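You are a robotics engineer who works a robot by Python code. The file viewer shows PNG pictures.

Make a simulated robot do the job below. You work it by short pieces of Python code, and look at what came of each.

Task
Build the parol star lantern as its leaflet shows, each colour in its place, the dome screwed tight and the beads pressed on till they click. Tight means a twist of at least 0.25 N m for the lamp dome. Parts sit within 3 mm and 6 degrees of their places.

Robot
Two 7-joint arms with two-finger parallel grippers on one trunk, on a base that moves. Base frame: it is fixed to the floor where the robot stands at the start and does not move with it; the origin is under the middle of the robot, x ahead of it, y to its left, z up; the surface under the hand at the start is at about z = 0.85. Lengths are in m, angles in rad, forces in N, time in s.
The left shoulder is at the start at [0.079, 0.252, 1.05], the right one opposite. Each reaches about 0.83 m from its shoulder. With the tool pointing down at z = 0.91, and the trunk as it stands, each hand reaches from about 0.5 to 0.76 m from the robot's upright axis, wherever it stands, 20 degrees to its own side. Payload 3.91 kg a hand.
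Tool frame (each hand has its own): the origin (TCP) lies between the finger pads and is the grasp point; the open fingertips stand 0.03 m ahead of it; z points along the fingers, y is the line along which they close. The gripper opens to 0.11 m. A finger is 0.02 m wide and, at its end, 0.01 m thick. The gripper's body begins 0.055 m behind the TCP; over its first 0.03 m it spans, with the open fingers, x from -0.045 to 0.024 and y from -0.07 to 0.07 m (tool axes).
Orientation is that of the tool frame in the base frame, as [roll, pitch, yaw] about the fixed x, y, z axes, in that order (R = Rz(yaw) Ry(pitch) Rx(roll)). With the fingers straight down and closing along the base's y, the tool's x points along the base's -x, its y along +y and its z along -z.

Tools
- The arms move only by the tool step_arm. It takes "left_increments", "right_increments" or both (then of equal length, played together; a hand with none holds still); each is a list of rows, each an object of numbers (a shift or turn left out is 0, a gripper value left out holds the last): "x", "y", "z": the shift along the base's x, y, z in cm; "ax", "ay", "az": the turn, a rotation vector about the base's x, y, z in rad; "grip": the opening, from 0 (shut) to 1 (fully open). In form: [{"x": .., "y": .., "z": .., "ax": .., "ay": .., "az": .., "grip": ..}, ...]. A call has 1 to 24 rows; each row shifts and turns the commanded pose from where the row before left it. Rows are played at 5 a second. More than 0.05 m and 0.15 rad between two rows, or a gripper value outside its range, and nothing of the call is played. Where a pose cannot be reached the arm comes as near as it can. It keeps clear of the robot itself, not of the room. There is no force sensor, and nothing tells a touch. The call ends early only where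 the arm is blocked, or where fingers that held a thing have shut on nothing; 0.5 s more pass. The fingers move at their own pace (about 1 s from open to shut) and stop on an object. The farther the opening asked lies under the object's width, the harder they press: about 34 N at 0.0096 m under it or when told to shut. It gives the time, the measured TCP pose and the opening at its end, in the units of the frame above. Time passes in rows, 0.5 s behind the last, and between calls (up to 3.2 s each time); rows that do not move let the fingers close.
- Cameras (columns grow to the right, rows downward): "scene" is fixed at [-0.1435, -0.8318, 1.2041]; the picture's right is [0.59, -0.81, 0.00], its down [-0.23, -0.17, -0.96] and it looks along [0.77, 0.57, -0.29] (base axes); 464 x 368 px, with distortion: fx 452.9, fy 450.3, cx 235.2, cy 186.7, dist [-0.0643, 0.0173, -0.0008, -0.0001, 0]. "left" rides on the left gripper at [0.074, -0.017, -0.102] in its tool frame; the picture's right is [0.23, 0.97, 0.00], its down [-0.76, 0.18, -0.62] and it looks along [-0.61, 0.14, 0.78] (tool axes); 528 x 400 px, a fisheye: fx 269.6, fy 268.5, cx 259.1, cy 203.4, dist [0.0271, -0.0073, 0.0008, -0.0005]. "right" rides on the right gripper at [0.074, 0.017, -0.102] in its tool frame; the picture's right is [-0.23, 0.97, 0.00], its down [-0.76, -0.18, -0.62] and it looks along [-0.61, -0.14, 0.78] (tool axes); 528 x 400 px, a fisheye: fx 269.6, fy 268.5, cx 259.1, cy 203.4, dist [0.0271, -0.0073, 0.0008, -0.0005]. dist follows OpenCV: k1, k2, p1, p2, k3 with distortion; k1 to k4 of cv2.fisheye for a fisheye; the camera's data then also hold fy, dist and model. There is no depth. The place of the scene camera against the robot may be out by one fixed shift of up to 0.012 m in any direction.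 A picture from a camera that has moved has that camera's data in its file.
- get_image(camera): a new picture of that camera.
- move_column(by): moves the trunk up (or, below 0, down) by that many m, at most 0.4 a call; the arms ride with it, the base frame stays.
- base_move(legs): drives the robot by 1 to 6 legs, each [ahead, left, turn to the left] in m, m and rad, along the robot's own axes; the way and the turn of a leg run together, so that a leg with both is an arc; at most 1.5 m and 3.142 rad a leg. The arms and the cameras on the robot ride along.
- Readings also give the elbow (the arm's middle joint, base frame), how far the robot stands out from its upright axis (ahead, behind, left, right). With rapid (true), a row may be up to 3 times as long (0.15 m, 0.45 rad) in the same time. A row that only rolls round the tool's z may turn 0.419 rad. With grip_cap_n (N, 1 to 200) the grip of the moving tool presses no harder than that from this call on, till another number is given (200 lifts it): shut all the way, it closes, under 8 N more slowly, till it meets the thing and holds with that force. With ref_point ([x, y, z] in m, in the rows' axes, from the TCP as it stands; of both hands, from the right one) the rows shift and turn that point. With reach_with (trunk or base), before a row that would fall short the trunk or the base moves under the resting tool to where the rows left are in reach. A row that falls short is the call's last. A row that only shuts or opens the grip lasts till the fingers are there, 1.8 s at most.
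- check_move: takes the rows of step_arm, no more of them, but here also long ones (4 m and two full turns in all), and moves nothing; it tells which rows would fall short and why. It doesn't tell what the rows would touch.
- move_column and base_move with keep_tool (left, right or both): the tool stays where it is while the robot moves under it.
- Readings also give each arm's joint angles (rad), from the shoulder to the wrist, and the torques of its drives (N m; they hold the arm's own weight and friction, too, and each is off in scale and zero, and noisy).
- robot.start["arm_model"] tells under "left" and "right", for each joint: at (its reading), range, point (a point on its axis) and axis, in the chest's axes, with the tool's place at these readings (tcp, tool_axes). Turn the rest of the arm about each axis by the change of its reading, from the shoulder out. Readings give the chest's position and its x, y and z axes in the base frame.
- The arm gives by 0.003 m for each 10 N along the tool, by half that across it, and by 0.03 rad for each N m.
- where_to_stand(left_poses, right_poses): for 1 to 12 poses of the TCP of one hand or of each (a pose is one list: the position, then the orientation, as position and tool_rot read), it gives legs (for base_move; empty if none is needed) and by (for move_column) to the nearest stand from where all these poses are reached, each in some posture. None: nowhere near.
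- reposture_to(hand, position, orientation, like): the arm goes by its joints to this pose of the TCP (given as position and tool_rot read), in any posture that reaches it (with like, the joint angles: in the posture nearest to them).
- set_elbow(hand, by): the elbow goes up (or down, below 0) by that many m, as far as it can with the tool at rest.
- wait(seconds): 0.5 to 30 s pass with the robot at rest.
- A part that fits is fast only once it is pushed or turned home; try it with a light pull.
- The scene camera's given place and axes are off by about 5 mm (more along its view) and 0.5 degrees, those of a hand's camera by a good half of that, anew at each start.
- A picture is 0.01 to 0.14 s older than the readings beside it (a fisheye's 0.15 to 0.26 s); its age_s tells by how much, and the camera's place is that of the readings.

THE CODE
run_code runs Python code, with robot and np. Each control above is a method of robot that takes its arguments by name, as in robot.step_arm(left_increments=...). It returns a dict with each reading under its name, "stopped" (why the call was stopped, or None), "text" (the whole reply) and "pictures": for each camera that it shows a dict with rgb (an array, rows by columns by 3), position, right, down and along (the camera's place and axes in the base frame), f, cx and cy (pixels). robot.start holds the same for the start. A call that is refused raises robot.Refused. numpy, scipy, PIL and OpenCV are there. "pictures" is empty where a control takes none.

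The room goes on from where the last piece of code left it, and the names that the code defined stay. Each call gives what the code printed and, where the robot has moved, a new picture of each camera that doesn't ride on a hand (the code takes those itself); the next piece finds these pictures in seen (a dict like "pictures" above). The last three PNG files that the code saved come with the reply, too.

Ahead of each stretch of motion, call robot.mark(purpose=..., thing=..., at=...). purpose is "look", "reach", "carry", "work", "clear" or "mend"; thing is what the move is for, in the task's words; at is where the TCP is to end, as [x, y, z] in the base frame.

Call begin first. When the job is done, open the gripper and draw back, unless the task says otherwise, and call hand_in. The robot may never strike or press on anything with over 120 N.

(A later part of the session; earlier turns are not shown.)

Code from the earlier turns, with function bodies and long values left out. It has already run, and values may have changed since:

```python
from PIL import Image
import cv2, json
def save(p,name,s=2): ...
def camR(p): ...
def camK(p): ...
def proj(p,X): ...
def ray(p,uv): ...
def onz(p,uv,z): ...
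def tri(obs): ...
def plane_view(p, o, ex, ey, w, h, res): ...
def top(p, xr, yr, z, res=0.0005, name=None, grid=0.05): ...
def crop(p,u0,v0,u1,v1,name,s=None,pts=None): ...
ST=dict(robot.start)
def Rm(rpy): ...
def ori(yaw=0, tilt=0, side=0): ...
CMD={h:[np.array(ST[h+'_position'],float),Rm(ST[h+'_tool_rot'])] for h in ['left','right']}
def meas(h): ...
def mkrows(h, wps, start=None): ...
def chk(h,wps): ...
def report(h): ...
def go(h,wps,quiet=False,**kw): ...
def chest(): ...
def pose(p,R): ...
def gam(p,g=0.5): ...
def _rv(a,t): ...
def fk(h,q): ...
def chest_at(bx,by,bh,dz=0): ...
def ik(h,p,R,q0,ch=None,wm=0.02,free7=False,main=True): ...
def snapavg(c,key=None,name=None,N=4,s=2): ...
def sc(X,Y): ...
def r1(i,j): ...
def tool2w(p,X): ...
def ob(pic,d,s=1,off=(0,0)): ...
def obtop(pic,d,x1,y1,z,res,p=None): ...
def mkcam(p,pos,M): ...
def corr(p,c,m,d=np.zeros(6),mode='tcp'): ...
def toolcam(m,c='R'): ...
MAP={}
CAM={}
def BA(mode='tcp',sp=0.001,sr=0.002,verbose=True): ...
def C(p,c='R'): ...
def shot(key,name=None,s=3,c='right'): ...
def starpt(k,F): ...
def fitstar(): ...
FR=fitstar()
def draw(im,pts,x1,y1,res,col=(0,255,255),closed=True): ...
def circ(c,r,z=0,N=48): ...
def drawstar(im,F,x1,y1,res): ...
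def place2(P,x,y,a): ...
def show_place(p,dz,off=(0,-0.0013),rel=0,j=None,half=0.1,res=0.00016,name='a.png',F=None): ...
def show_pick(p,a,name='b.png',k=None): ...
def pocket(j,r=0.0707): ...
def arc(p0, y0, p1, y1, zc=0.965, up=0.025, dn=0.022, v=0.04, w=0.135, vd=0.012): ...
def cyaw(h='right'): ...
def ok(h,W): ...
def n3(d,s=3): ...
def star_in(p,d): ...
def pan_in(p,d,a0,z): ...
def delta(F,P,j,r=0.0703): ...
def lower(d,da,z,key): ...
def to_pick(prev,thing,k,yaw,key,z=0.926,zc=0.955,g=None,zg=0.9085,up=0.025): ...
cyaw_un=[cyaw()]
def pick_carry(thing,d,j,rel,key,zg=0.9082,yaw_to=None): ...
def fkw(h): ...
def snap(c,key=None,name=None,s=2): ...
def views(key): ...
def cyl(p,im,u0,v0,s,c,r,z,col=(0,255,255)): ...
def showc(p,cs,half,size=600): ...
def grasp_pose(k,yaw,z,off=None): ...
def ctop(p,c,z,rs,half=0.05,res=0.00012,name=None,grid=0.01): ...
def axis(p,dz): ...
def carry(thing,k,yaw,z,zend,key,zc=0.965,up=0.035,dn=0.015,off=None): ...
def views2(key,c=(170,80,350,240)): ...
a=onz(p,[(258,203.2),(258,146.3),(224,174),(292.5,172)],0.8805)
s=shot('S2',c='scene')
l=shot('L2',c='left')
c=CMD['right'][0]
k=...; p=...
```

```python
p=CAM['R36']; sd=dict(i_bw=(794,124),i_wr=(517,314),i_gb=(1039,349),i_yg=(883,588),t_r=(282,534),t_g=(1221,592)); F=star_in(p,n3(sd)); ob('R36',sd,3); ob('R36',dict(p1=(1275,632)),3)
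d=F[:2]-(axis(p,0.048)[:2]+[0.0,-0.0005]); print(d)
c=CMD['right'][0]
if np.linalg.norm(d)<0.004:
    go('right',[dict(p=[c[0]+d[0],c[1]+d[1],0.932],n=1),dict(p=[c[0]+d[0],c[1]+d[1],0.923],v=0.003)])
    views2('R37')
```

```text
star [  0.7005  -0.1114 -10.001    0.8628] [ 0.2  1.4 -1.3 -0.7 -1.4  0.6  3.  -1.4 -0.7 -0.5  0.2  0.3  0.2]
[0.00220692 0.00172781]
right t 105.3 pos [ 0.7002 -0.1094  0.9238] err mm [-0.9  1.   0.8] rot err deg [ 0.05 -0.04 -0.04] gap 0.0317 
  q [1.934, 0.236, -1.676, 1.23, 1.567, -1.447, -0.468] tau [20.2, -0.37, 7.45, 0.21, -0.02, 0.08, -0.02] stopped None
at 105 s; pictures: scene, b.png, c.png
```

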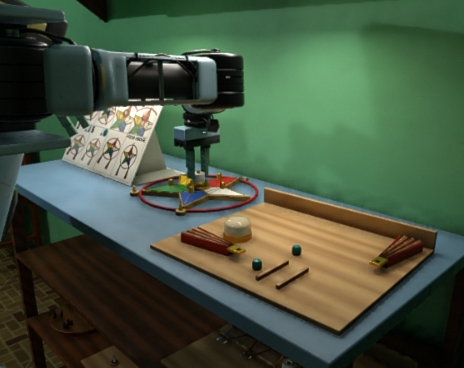

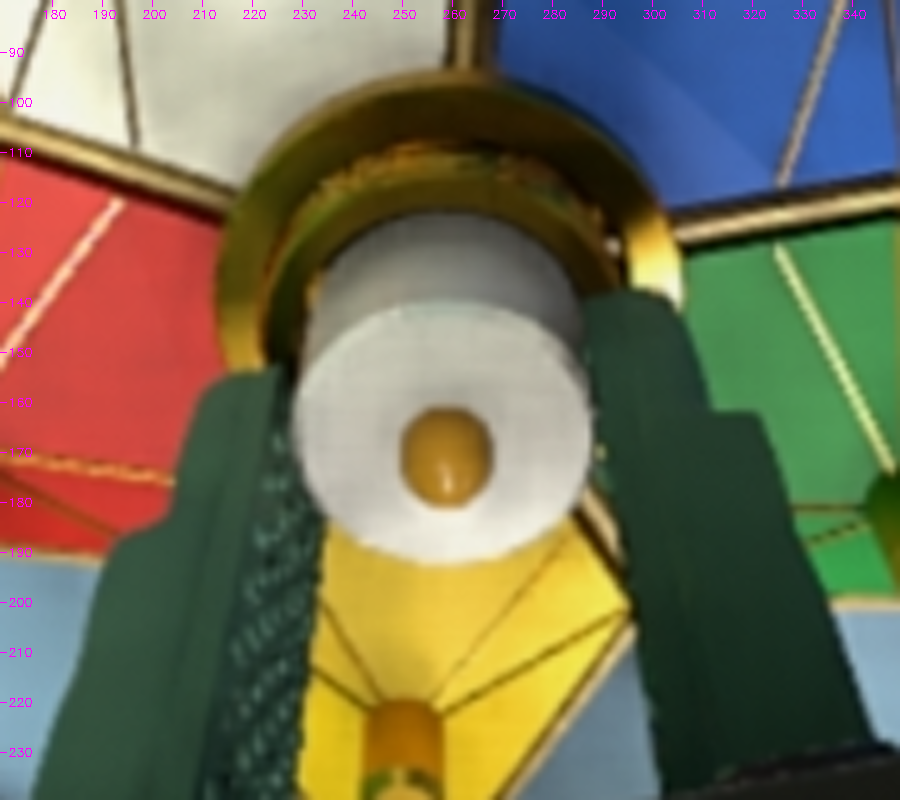

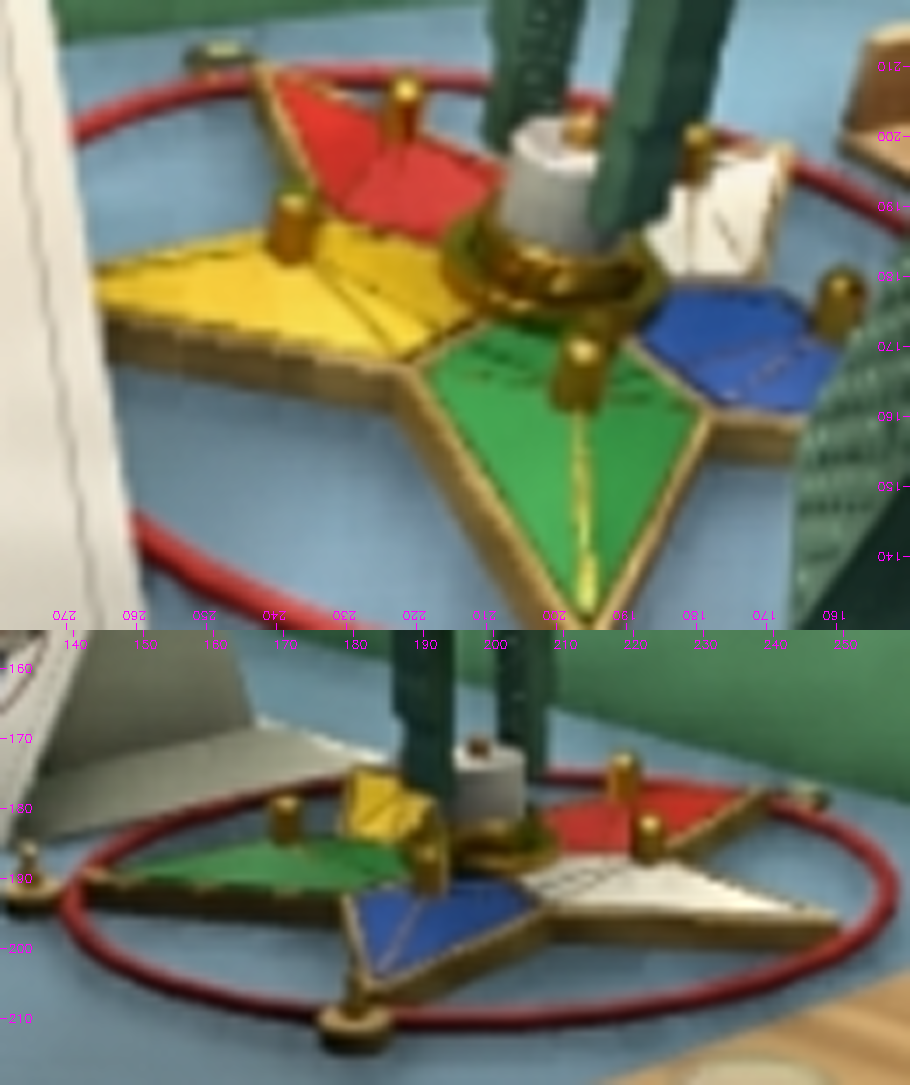

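```python
c=CMD['right'][0]
go('right',[dict(p=[c[0]-0.0002,c[1]-0.0003,0.9122],v=0.004)])
robot.mark(purpose='clear',thing='LED light',at=[c[0],c[1],0.945])
go('right',[dict(g=0.046,n=1)])
p=shot('R38'); im1=crop(p,170,80,350,240,None,s=5)
p=to_pick('LED light','lamp dome',[0.5113,-0.368],173,'R39',z=0.936,zc=0.965,g=0.078,zg=0.898,up=0.03)
k=axis(p,p['tcp'][0][2]-0.8565); print(k)
Image.fromarray(np.hstack([ctop(p,k,0.8565,[0.0275]),ctop(p,k,0.884,[0.026])])).save('b.png')
s=shot('S2',c='scene'); l=shot('L2',c='left'); Image.fromarray(np.vstack([im1,crop(l,160,150,260,220,None,s=9)[::-1,::-1]])).save('c.png')
```

```text
right t 106.3 pos [ 0.6979 -0.1102  0.9147] err mm [-3.   0.5  2.5] rot err deg [ 0.05 -0.04 -0.04] gap 0.0317 
  q [1.916, 0.234, -1.679, 1.225, 1.555, -1.433, -0.469] tau [18.29, -0.42, 6.53, -0.43, -0.22, 0.14, -0.05] stopped None
right t 107.0 pos [ 0.6972 -0.11    0.9115] err mm [-3.7  0.7 -0.7] rot err deg [-0.01 -0.03 -0.04] gap 0.0462 
  q [1.913, 0.234, -1.681, 1.227, 1.553, -1.431, -0.468] tau [20.2, -0.07, 7.55, 0.09, 0.11, 0.02, -0.04] stopped None
every row is in reach
right t 110.8 pos [ 0.5096 -0.3686  0.9361] err mm [-1.6 -0.1  0.1] rot err deg [-0.03  0.06  0.07] gap 0.078 
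  q [1.967, 1.225, -1.71, 2.136, 1.489, -1.449, -2.173] tau [11.71, -0.52, 7.51, 0.21, 0.12, -0.07, -0.07] stopped None
[ 0.50957564 -0.36814088  0.85649976]
at 111 s; pictures: scene, a.png, b.png, c.png
```

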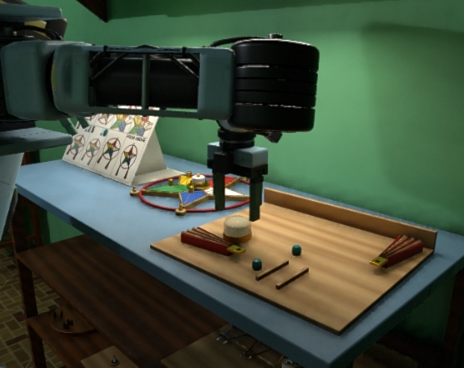

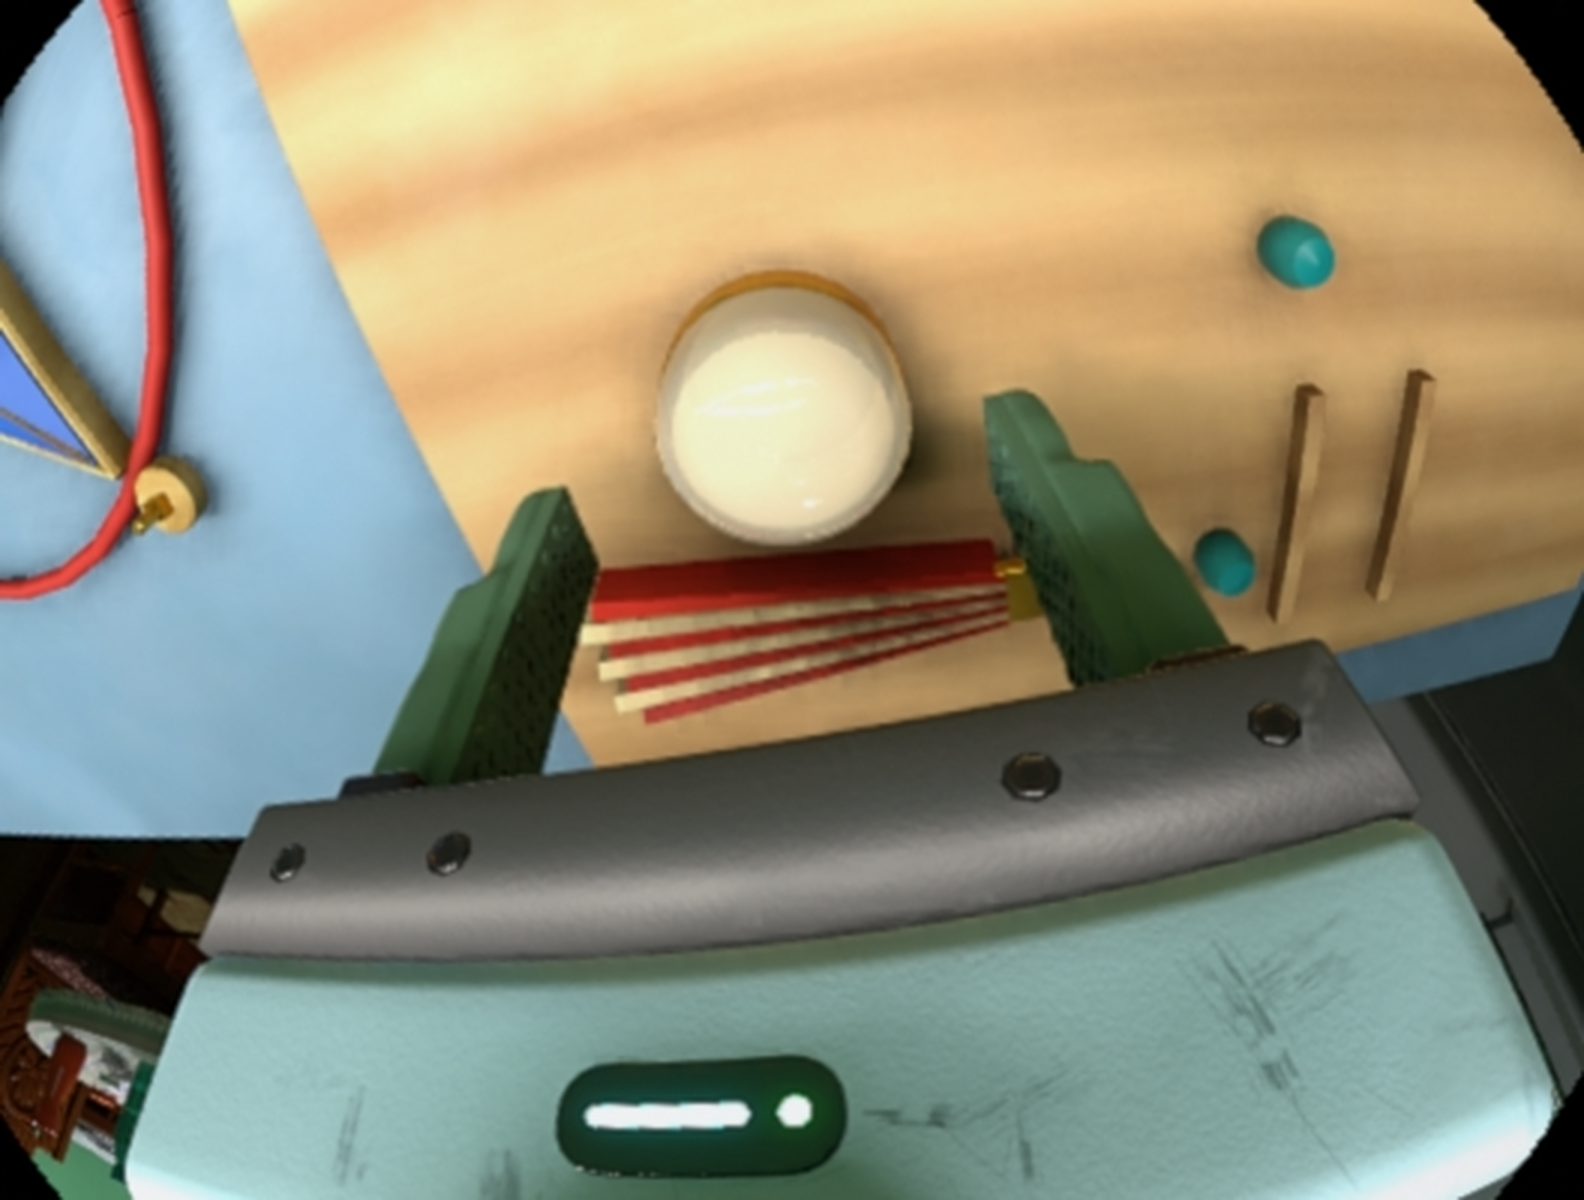

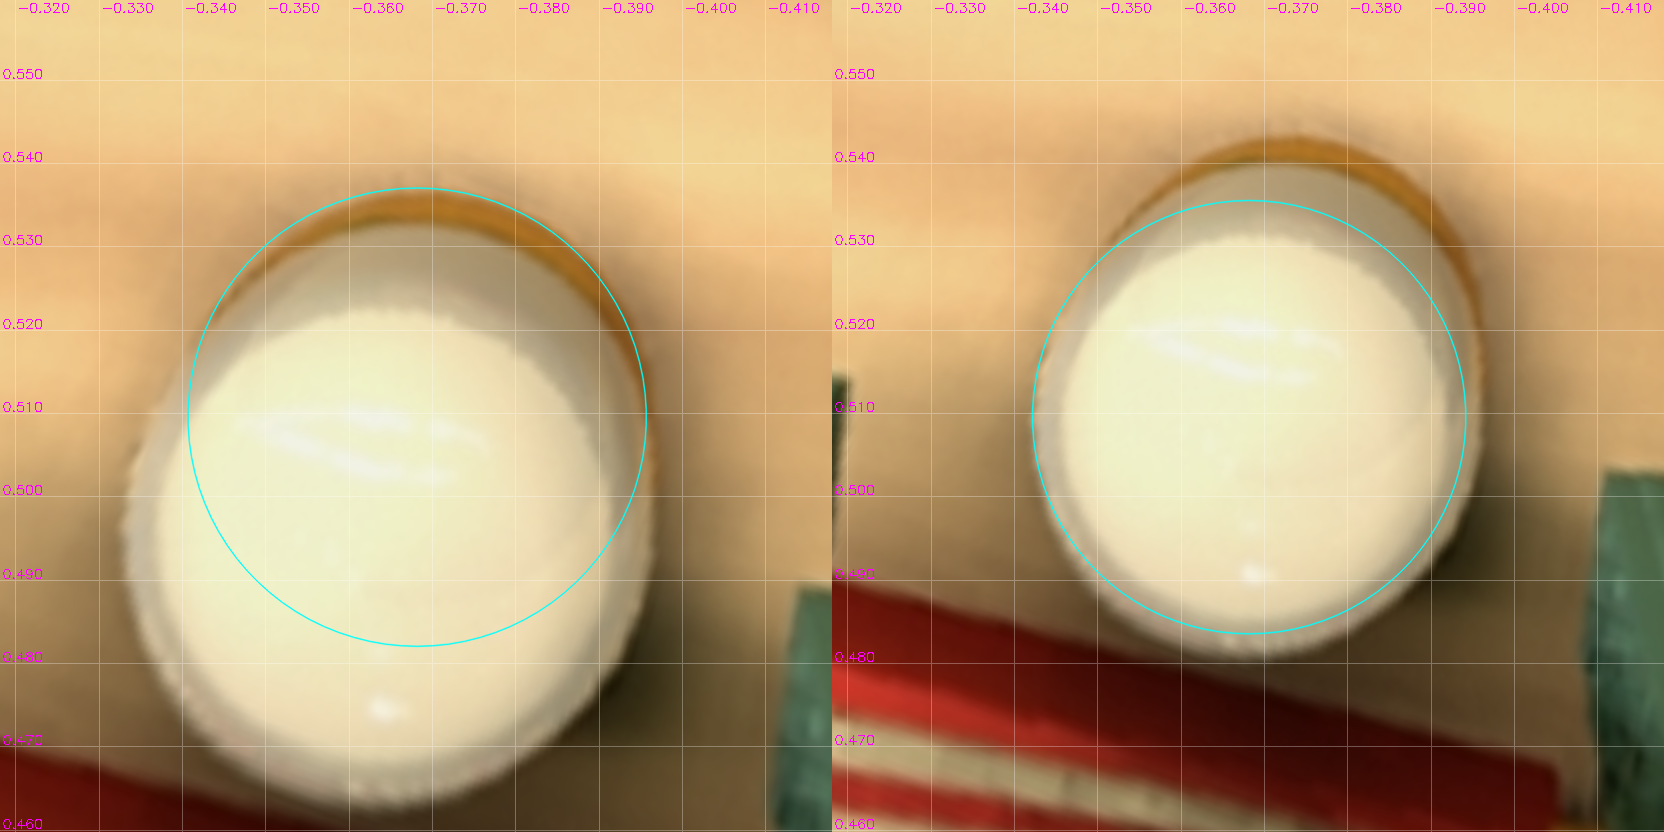

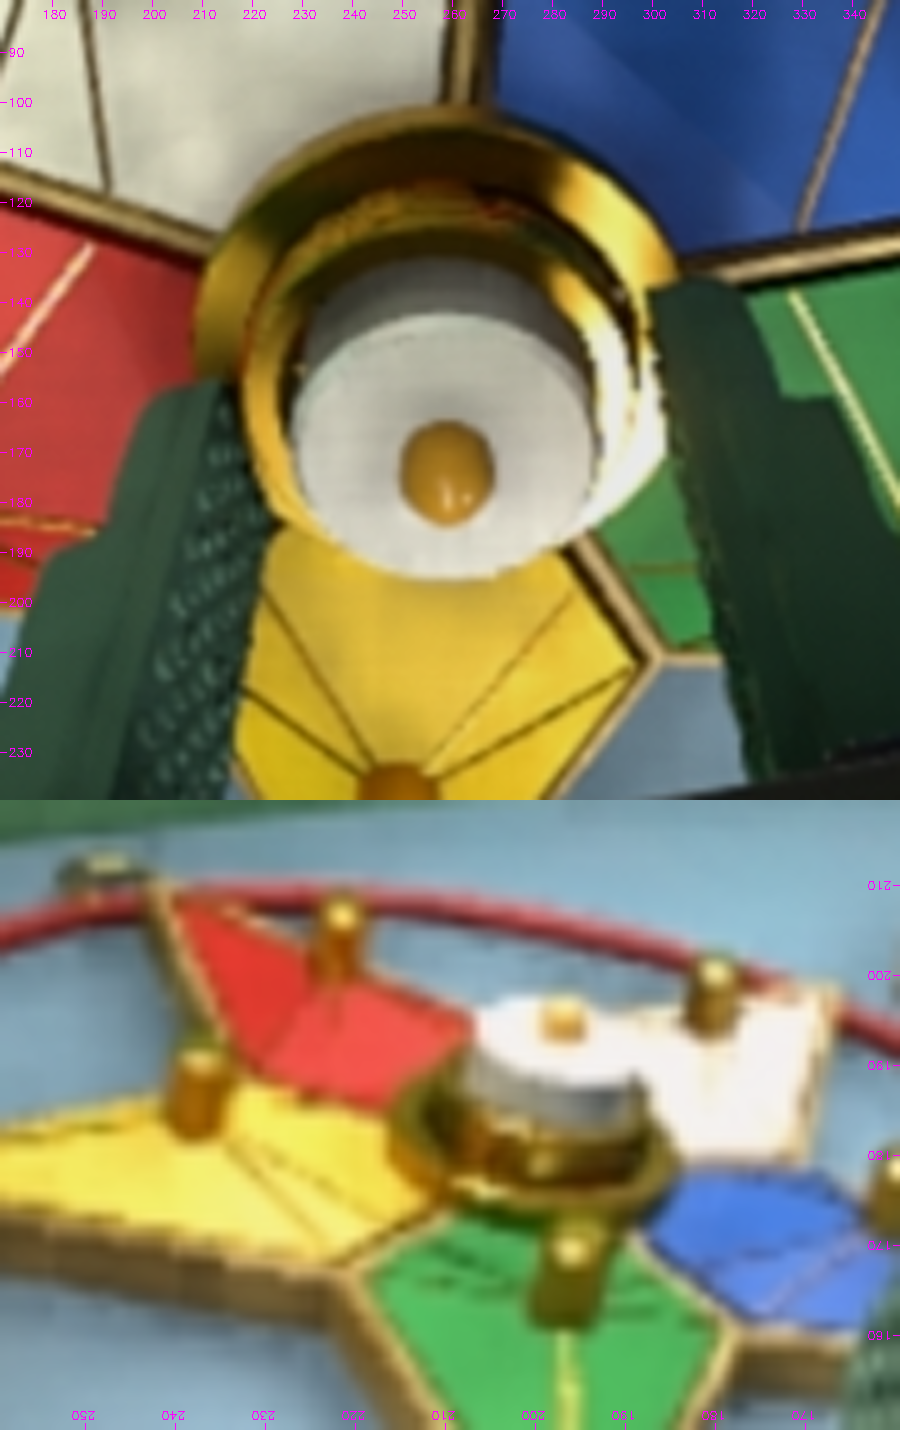

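```python
ob('R39',dict(b2=(1296,252),b1=(1225,562),p2=(139,527)),3)
c=CMD['right'][0]
go('right',[dict(p=[c[0]-0.0007,c[1]-0.0005,0.898],v=0.011,g=0.068),dict(g=0,n=1)],grip_cap_n=25)
p=shot('R40'); k=axis(p,0.0415); ctop(p,k,k[2],[0.0275],name='b.png')
if 0.048<ST['right_finger_gap']<0.057:
    p=carry('lamp dome',FR[:2],215,0.934,0.91,'R41',zc=0.975,up=0.04,dn=0.026)
    k=axis(p,0.0415); print(k)
    l=shot('L2',c='left'); Image.fromarray(np.hstack([ctop(p,k,k[2],[0.0275])[:810],crop(l,160,150,260,240,None,s=9)[::-1,::-1]])).save('c.png')
```

```text
right t 113.4 pos [ 0.5082 -0.3678  0.8982] err mm [-2.3  1.2  0.2] rot err deg [-0.04 -0.05  0.07] gap 0.0541 
  q [1.888, 1.211, -1.742, 2.114, 1.41, -1.372, -2.168] tau [11.28, 0.64, 7.58, 0.74, 0.01, 0.03, -0.04] stopped None
every row is in reach
right t 117.4 pos [ 0.6984 -0.1133  0.9344] err mm [-1.3 -0.7  0.4] rot err deg [ 0.17 -0.09 -0.11] gap 0.0541 
  q [1.939, 0.253, -1.656, 1.257, 1.566, -1.464, -2.817] tau [19.69, -0.91, 7.68, -0.4, 0.11, -0.03, -0.01] stopped None
[ 0.69817828 -0.11276446  0.89290104]
at 117 s; pictures: scene, b.png, a.png, c.png
```

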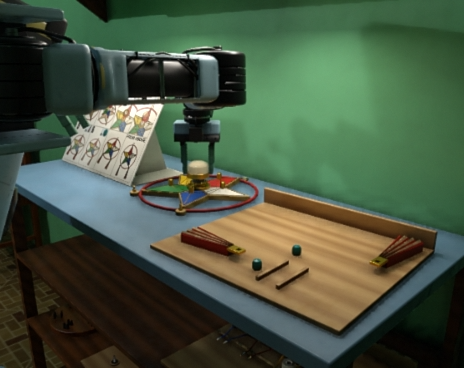

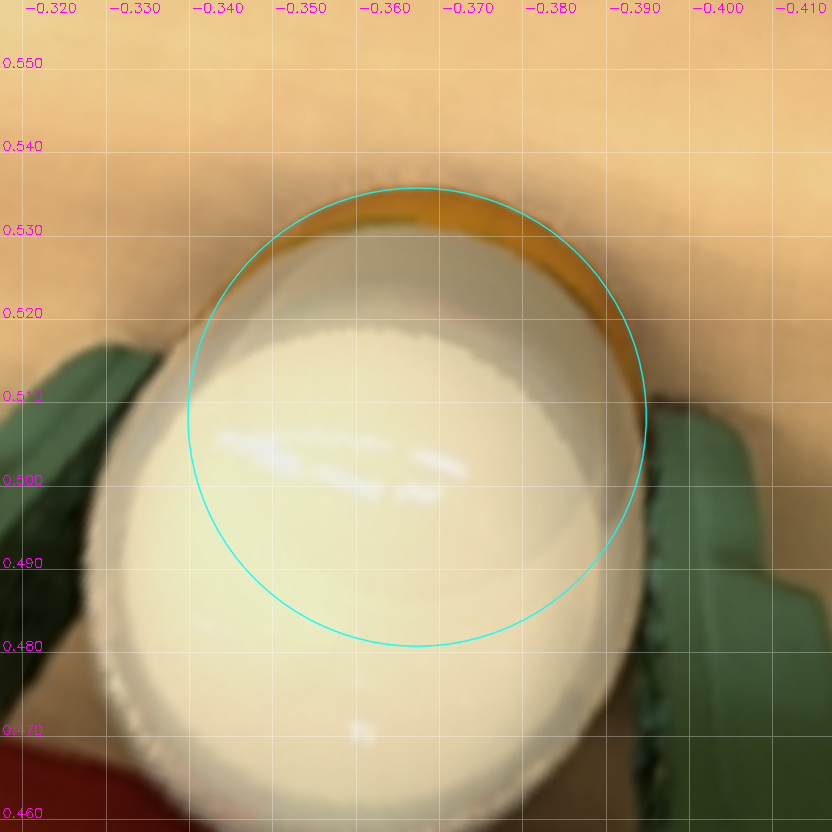

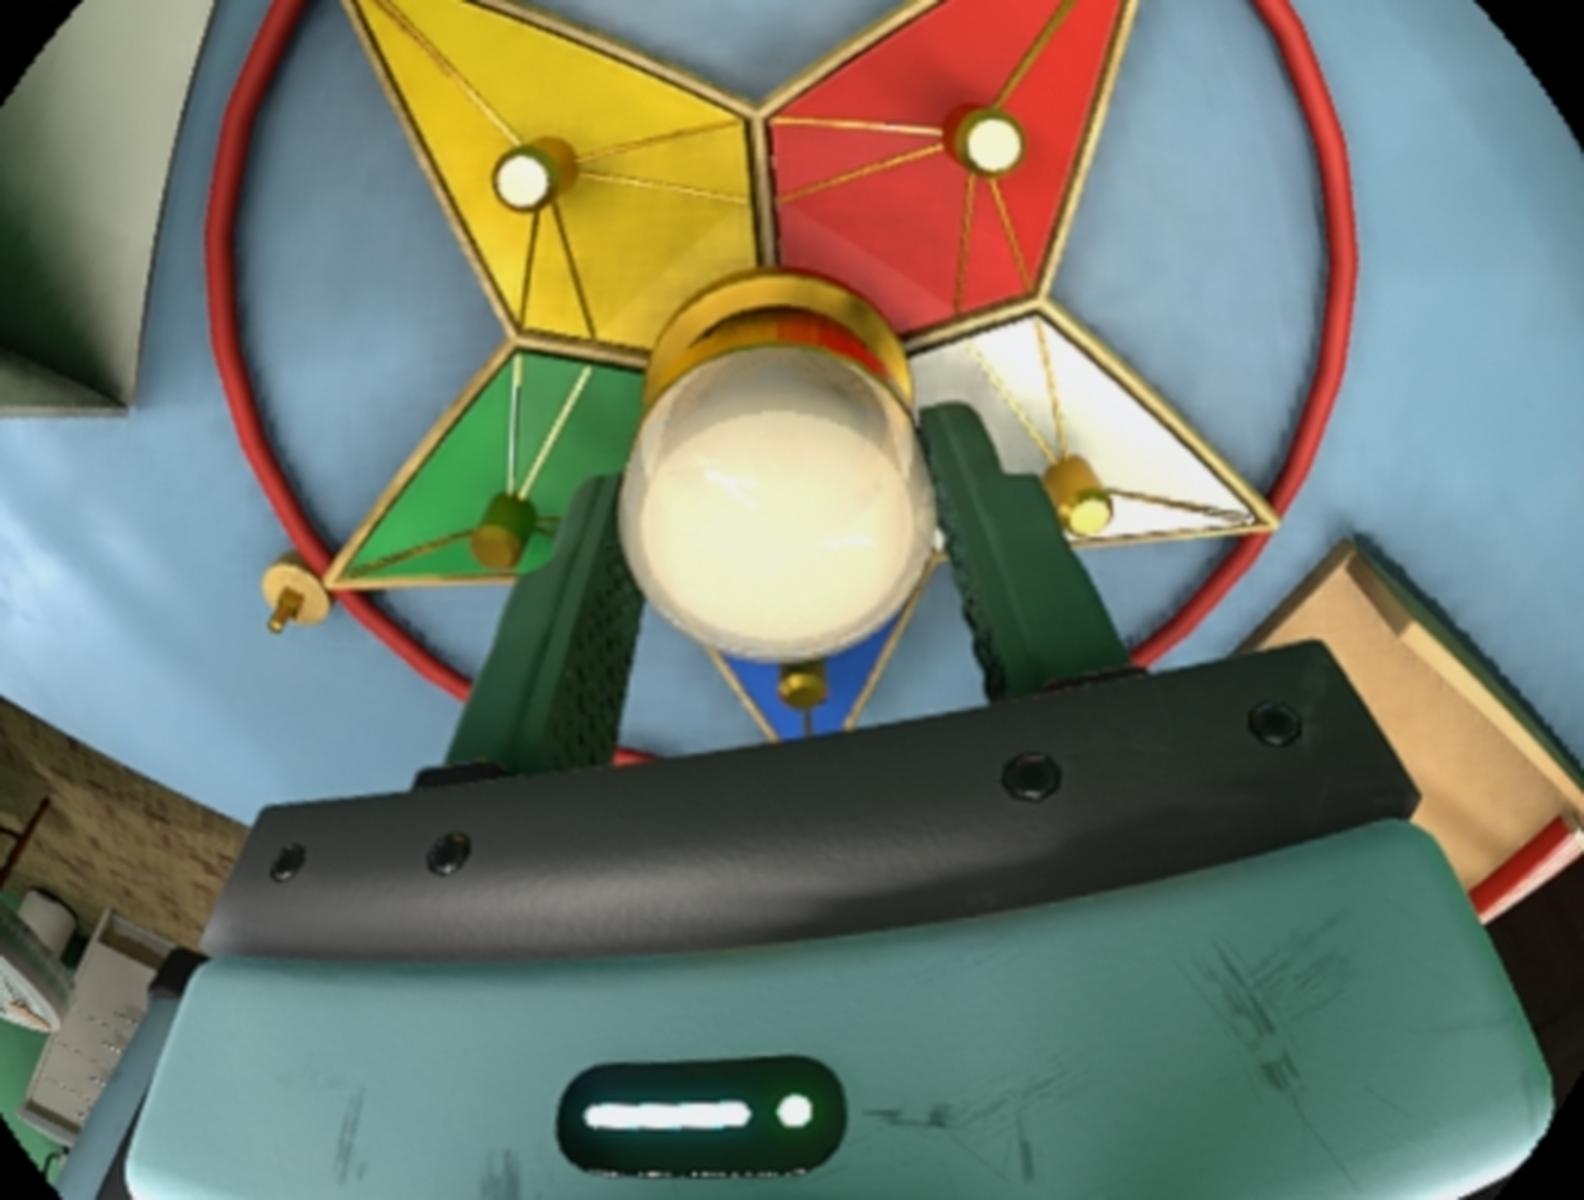

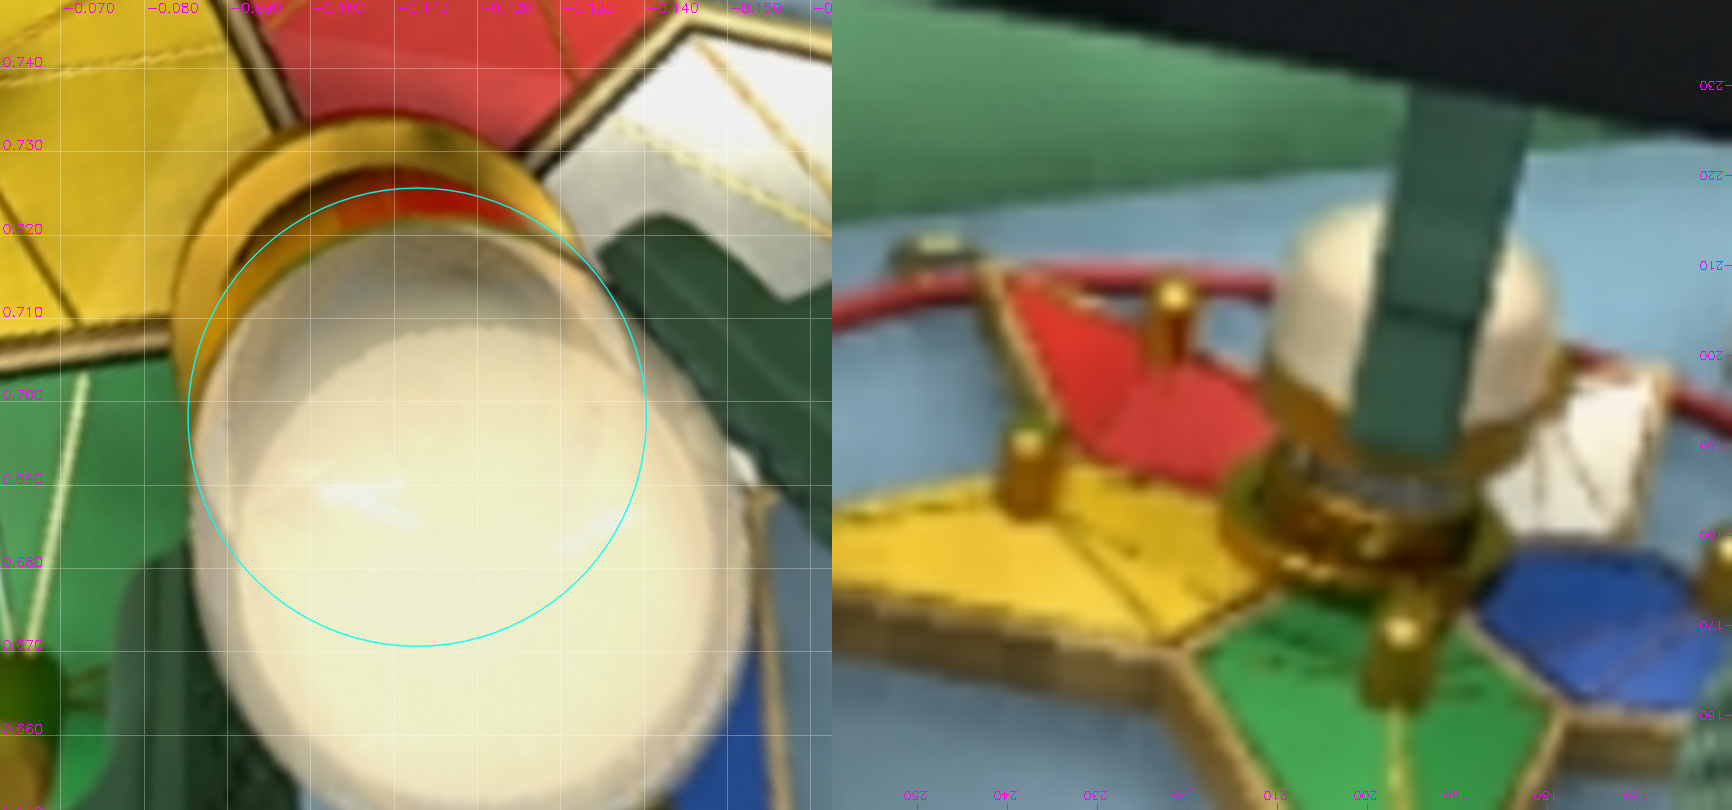

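```python
p=CAM['R41']; sd=dict(i_ry=(757,111),i_yg=(516,339),i_wr=(1041,301),t_g=(327,583),t_w=(1279,524)); F=star_in(p,n3(sd)); ob('R41',sd,3); ob('R41',dict(p1=(276,626)),3)
d=F[:2]-axis(p,0.0415)[:2]; print(d)
c=CMD['right'][0]; HC=c[:2]+d; print(HC)
def tau(): return np.array(ST['right_joint torques'])
if np.linalg.norm(d)<0.004:
    go('right',[dict(p=[*HC,0.930],n=1),dict(p=[*HC,0.9205],v=0.0035)])
    z=0.9205
    while tau()[0]>18.2 and z>0.910:
        z-=0.002; go('right',[dict(p=[*HC,z],n=1)])
    views2('R42')
```

```text
star [ 0.6999 -0.1133 -9.8575  0.8627] [ 0.3  0.5 -0.3 -0.4  0.2 -0.7  0.   0.6 -0.5  0.2  0.1]
[ 0.00171581 -0.00051982]
[ 0.7014026 -0.1131294]
right t 118.6 pos [ 0.6991 -0.1123  0.921 ] err mm [-2.3  0.8  0.5] rot err deg [-0.01  0.07  0.01] gap 0.0541 
  q [1.916, 0.243, -1.662, 1.234, 1.552, -1.45, -2.827] tau [20.45, 0.18, 7.64, 0.05, 0.04, 0.02, -0.05] stopped None
right t 119.0 pos [ 0.6991 -0.1122  0.9198] err mm [-2.3  0.9  1.3] rot err deg [-0.06  0.03  0.01] gap 0.0543 
  q [1.915, 0.244, -1.663, 1.234, 1.548, -1.449, -2.826] tau [19.98, -0.58, 7.84, -0.53, -0.14, 0.08, -0.04] stopped None
right t 119.5 pos [ 0.6991 -0.1122  0.9198] err mm [-2.3  0.9  3.3] rot err deg [-0.06  0.03  0.01] gap 0.0543 
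  q [1.913, 0.241, -1.663, 1.229, 1.548, -1.449, -2.827] tau [18.42, -1.3, 6.85, -0.45, -0.18, 0.46, -0.05] stopped None
right t 119.8 pos [ 0.6991 -0.1122  0.9198] err mm [-2.3  0.9  5.3] rot err deg [ 0.01 -0.07  0.01] gap 0.0543 
  q [1.913, 0.243, -1.663, 1.232, 1.546, -1.449, -2.826] tau [15.85, -1.13, 5.73, -0.49, -0.17, 0.38, -0.05] stopped None
at 120 s; pictures: scene, b.png, c.png
```

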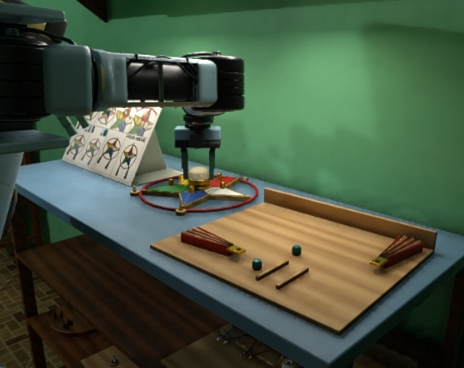

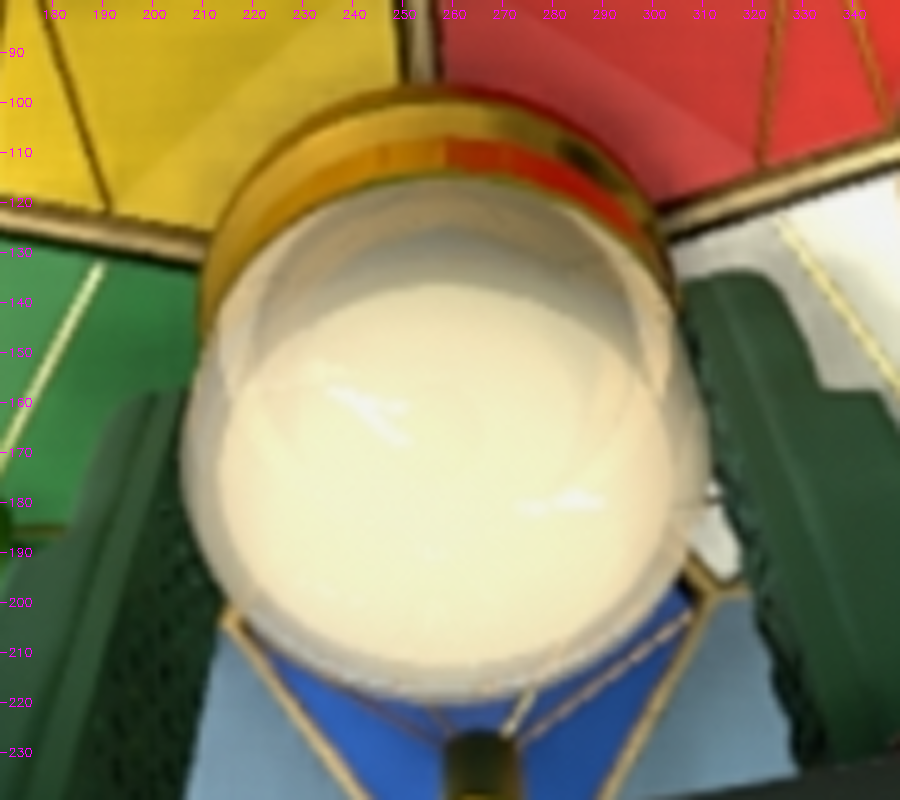

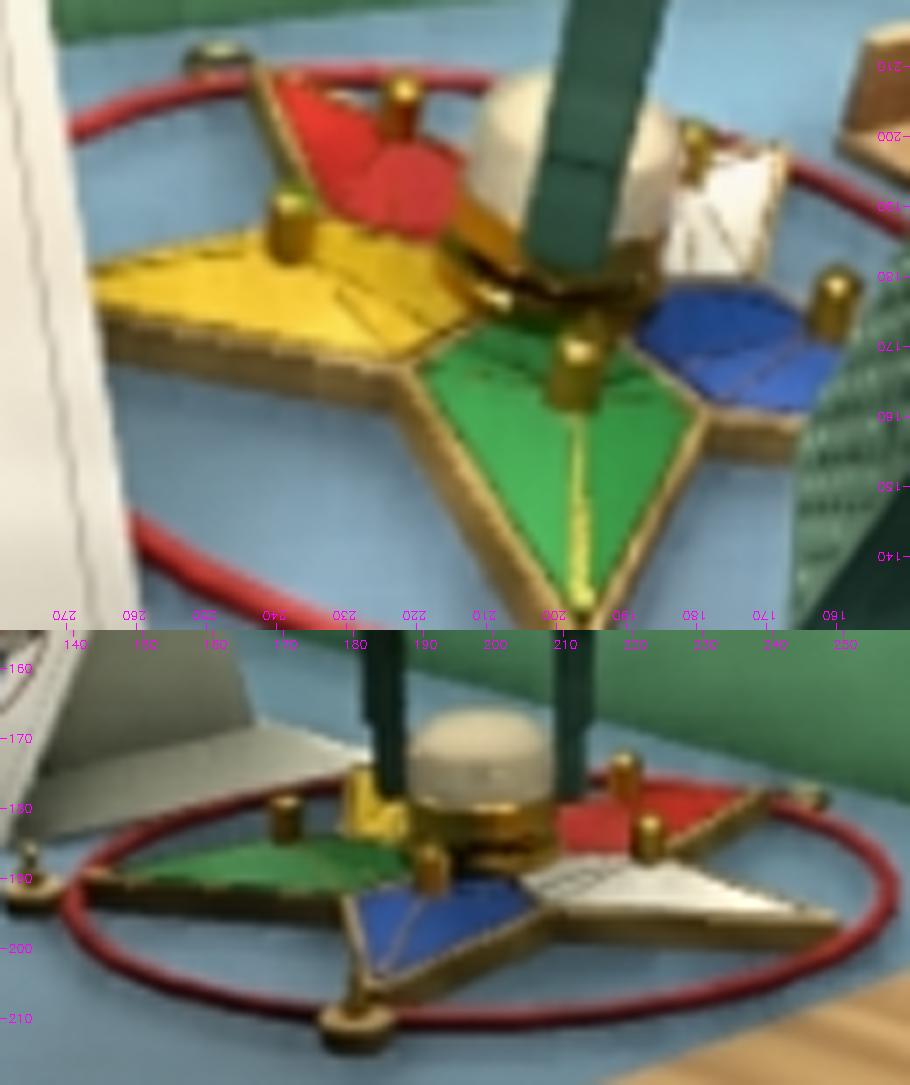

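```python
def g4(p): return cv2.resize(np.asarray(p['rgb']).astype(np.float32),None,fx=4,fy=4,interpolation=cv2.INTER_CUBIC)
def chroma(p): a=g4(p); return (a[...,0]-a[...,2])/(a.sum(2)+30)
REFS=chroma(CAM['S2'])
def frame_shift():
    a=chroma(snap('scene')); out=[]
    for (u0,v0,u1,v1) in [(129,187,140,197),(172,205,188,218)]:
        T=REFS[v0*4:v1*4,u0*4:u1*4]; m=48; I=a[v0*4-m:v1*4+m,u0*4-m:u1*4+m]
        r=cv2.matchTemplate(I,T,cv2.TM_CCOEFF_NORMED); _,mx,_,loc=cv2.minMaxLoc(r); out.append(((loc[0]-m)/4,(loc[1]-m)/4,round(mx,2)))
    return out
HC=np.array([0.7011,-0.1125]); TURN=[0.]
def twist(deg,dz=0,w=0.27):
    y=cyaw_un[0]; z=CMD['right'][0][2]+dz; a=min(deg,8)
    W=[dict(p=[*HC,z],R=ori(y-a),n=1)]
    if deg>a: W.append(dict(R=ori(y-deg),w=w))
    r=go('right',W,quiet=True); cyaw_un[0]=y-deg; TURN[0]+=deg
    fs=frame_shift(); p_,R_=meas('right')
    print('turn',TURN[0],'yaw',cyaw_un[0],'zc',round(z,4),'pos',p_,'fkz',round(fkw('right')[0][2],4),'yawerr',round(np.degrees((R_*CMD['right'][1].inv()).as_rotvec()[2]),2),'q7',ST['right_joint angles'][6],'tau',tau(),'gap',ST['right_finger_gap'],fs)
    return r['stopped'] or abs(fs[1][0])>1.5 or fs[1][2]<0.7 or abs(tau()[6])>0.3
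robot.mark(purpose='work',thing='lamp dome',at=[*HC,0.91])
for i in range(3):
    dz=float(np.clip((16.5-tau()[0])/1200,-0.0015,0.0005))
    if twist(40,dz): break
views2('R43')
```

```text
turn 40.0 yaw 175 zc 0.915 pos [ 0.6988 -0.1117  0.9189] fkz 0.9209 yawerr 0.13 q7 -2.135 tau [ 1.70e+01 -4.90e-01  6.03e+00 -1.24e+00 -6.90e-01  7.50e-01  1.00e-02] gap 0.0543 [(0.0, 0.0, 1.0), (0.0, 0.0, 1.0)]
turn 80.0 yaw 135 zc 0.9146 pos [ 0.699  -0.1108  0.9194] fkz 0.9191 yawerr 0.14 q7 -1.433 tau [16.77 -0.14  5.86 -1.13 -0.38  0.24  0.05] gap 0.0543 [(0.0, 0.0, 1.0), (0.0, 0.0, 1.0)]
turn 120.0 yaw 95 zc 0.9144 pos [ 0.7004 -0.1098  0.9176] fkz 0.919 yawerr 0.2 q7 -0.74 tau [16.27  0.18  5.4  -0.62 -0.13 -0.27  0.  ] gap 0.0543 [(0.0, 0.0, 1.0), (0.0, 0.0, 1.0)]
at 123 s; pictures: scene, b.png, c.png
```

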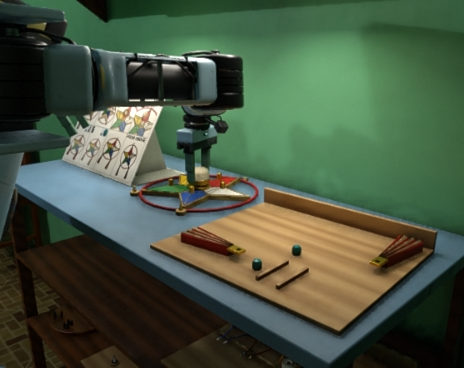

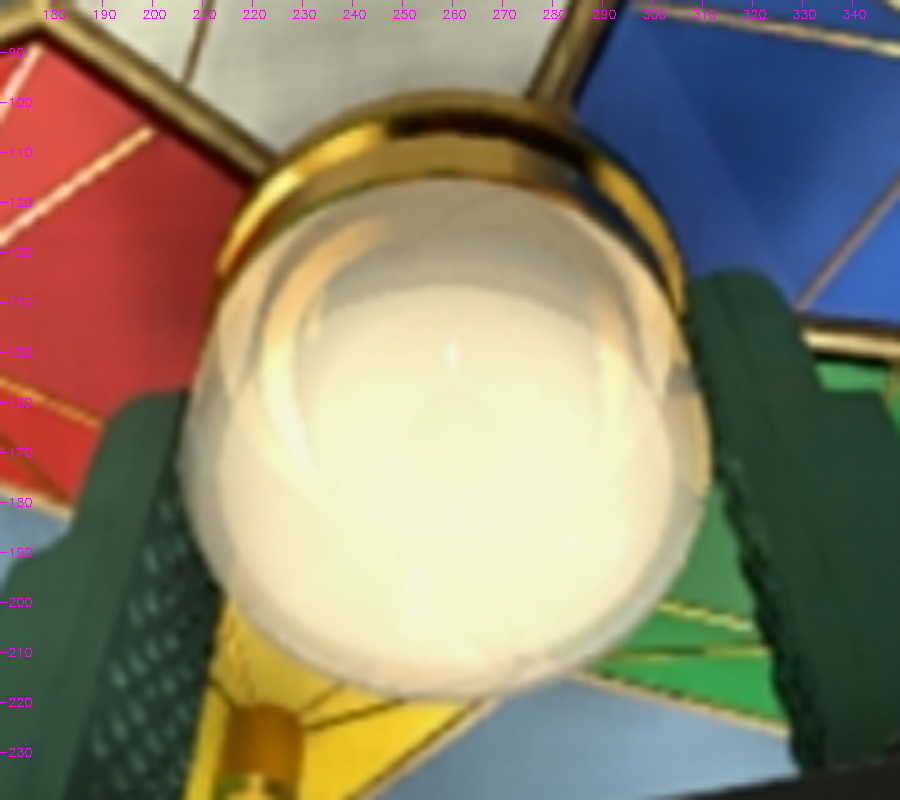

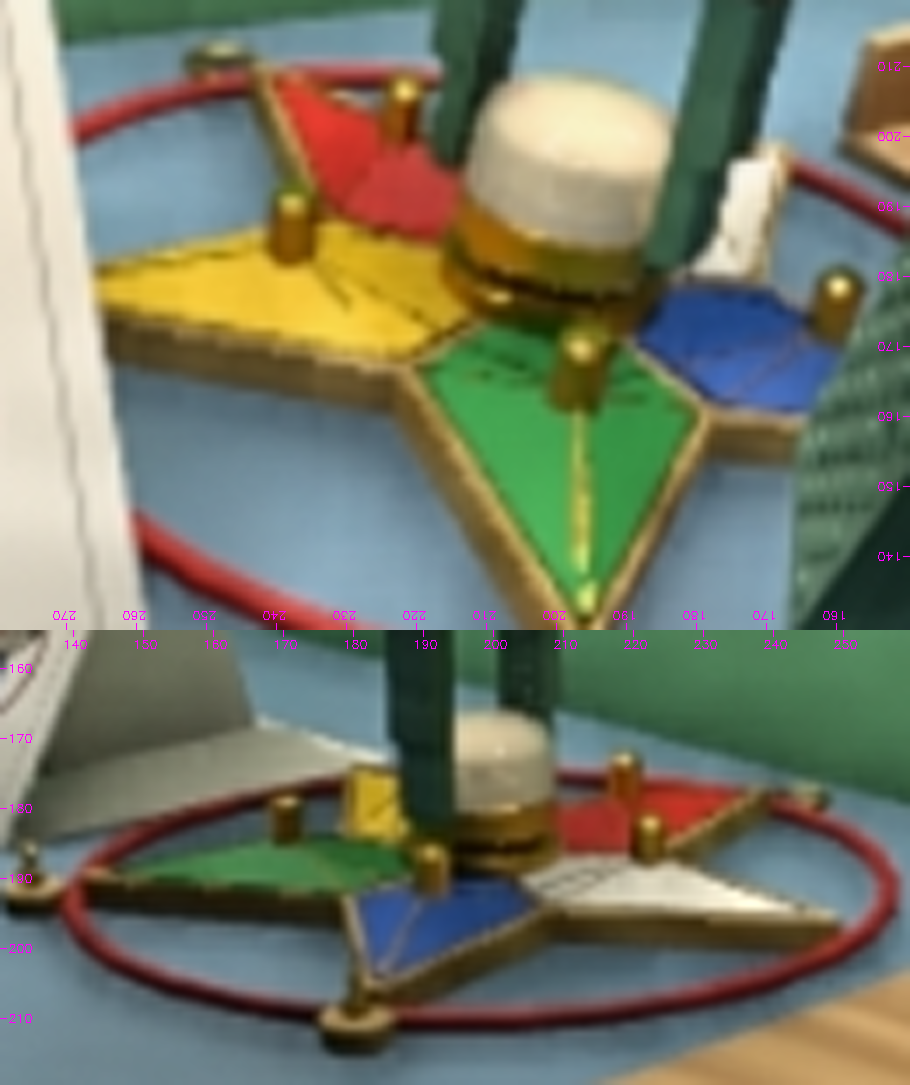

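```python
HC=np.array([0.7010,-0.1122])
for i in range(4):
    dz=float(np.clip((16.5-tau()[0])/1200-0.0002,-0.0015,0.0005))
    if twist(52,dz): break
views2('R44')
```

```text
turn 172.0 yaw 43 zc 0.9143 pos [ 0.6999 -0.1105  0.9181] fkz 0.9166 yawerr 0.06 q7 0.171 tau [16.62  0.08  5.69  0.46  0.48 -0.57  0.03] gap 0.0543 [(0.0, 0.0, 1.0), (0.0, 0.0, 1.0)]
turn 224.0 yaw -9 zc 0.914 pos [ 0.7029 -0.1125  0.917 ] fkz 0.9162 yawerr 0.09 q7 1.079 tau [16.58 -1.18  5.67  1.22  0.55 -0.4   0.04] gap 0.0543 [(0.0, 0.0, 1.0), (0.0, 0.0, 1.0)]
turn 276.0 yaw -61 zc 0.9138 pos [ 0.7013 -0.1135  0.9172] fkz 0.9151 yawerr 0.12 q7 1.984 tau [16.23 -2.36  6.54  0.42  0.73  0.32  0.05] gap 0.0543 [(0.0, 0.0, 1.0), (0.0, 0.0, 1.0)]
turn 328.0 yaw -113 zc 0.9138 pos [ 0.7001 -0.1131  0.917 ] fkz 0.9163 yawerr 0.04 q7 2.896 tau [18.37 -2.21  7.13  0.37  0.04  0.69  0.02] gap 0.0543 [(0.0, 0.0, 1.0), (0.0, 0.0, 1.0)]
at 128 s; pictures: scene, b.png, c.png
```

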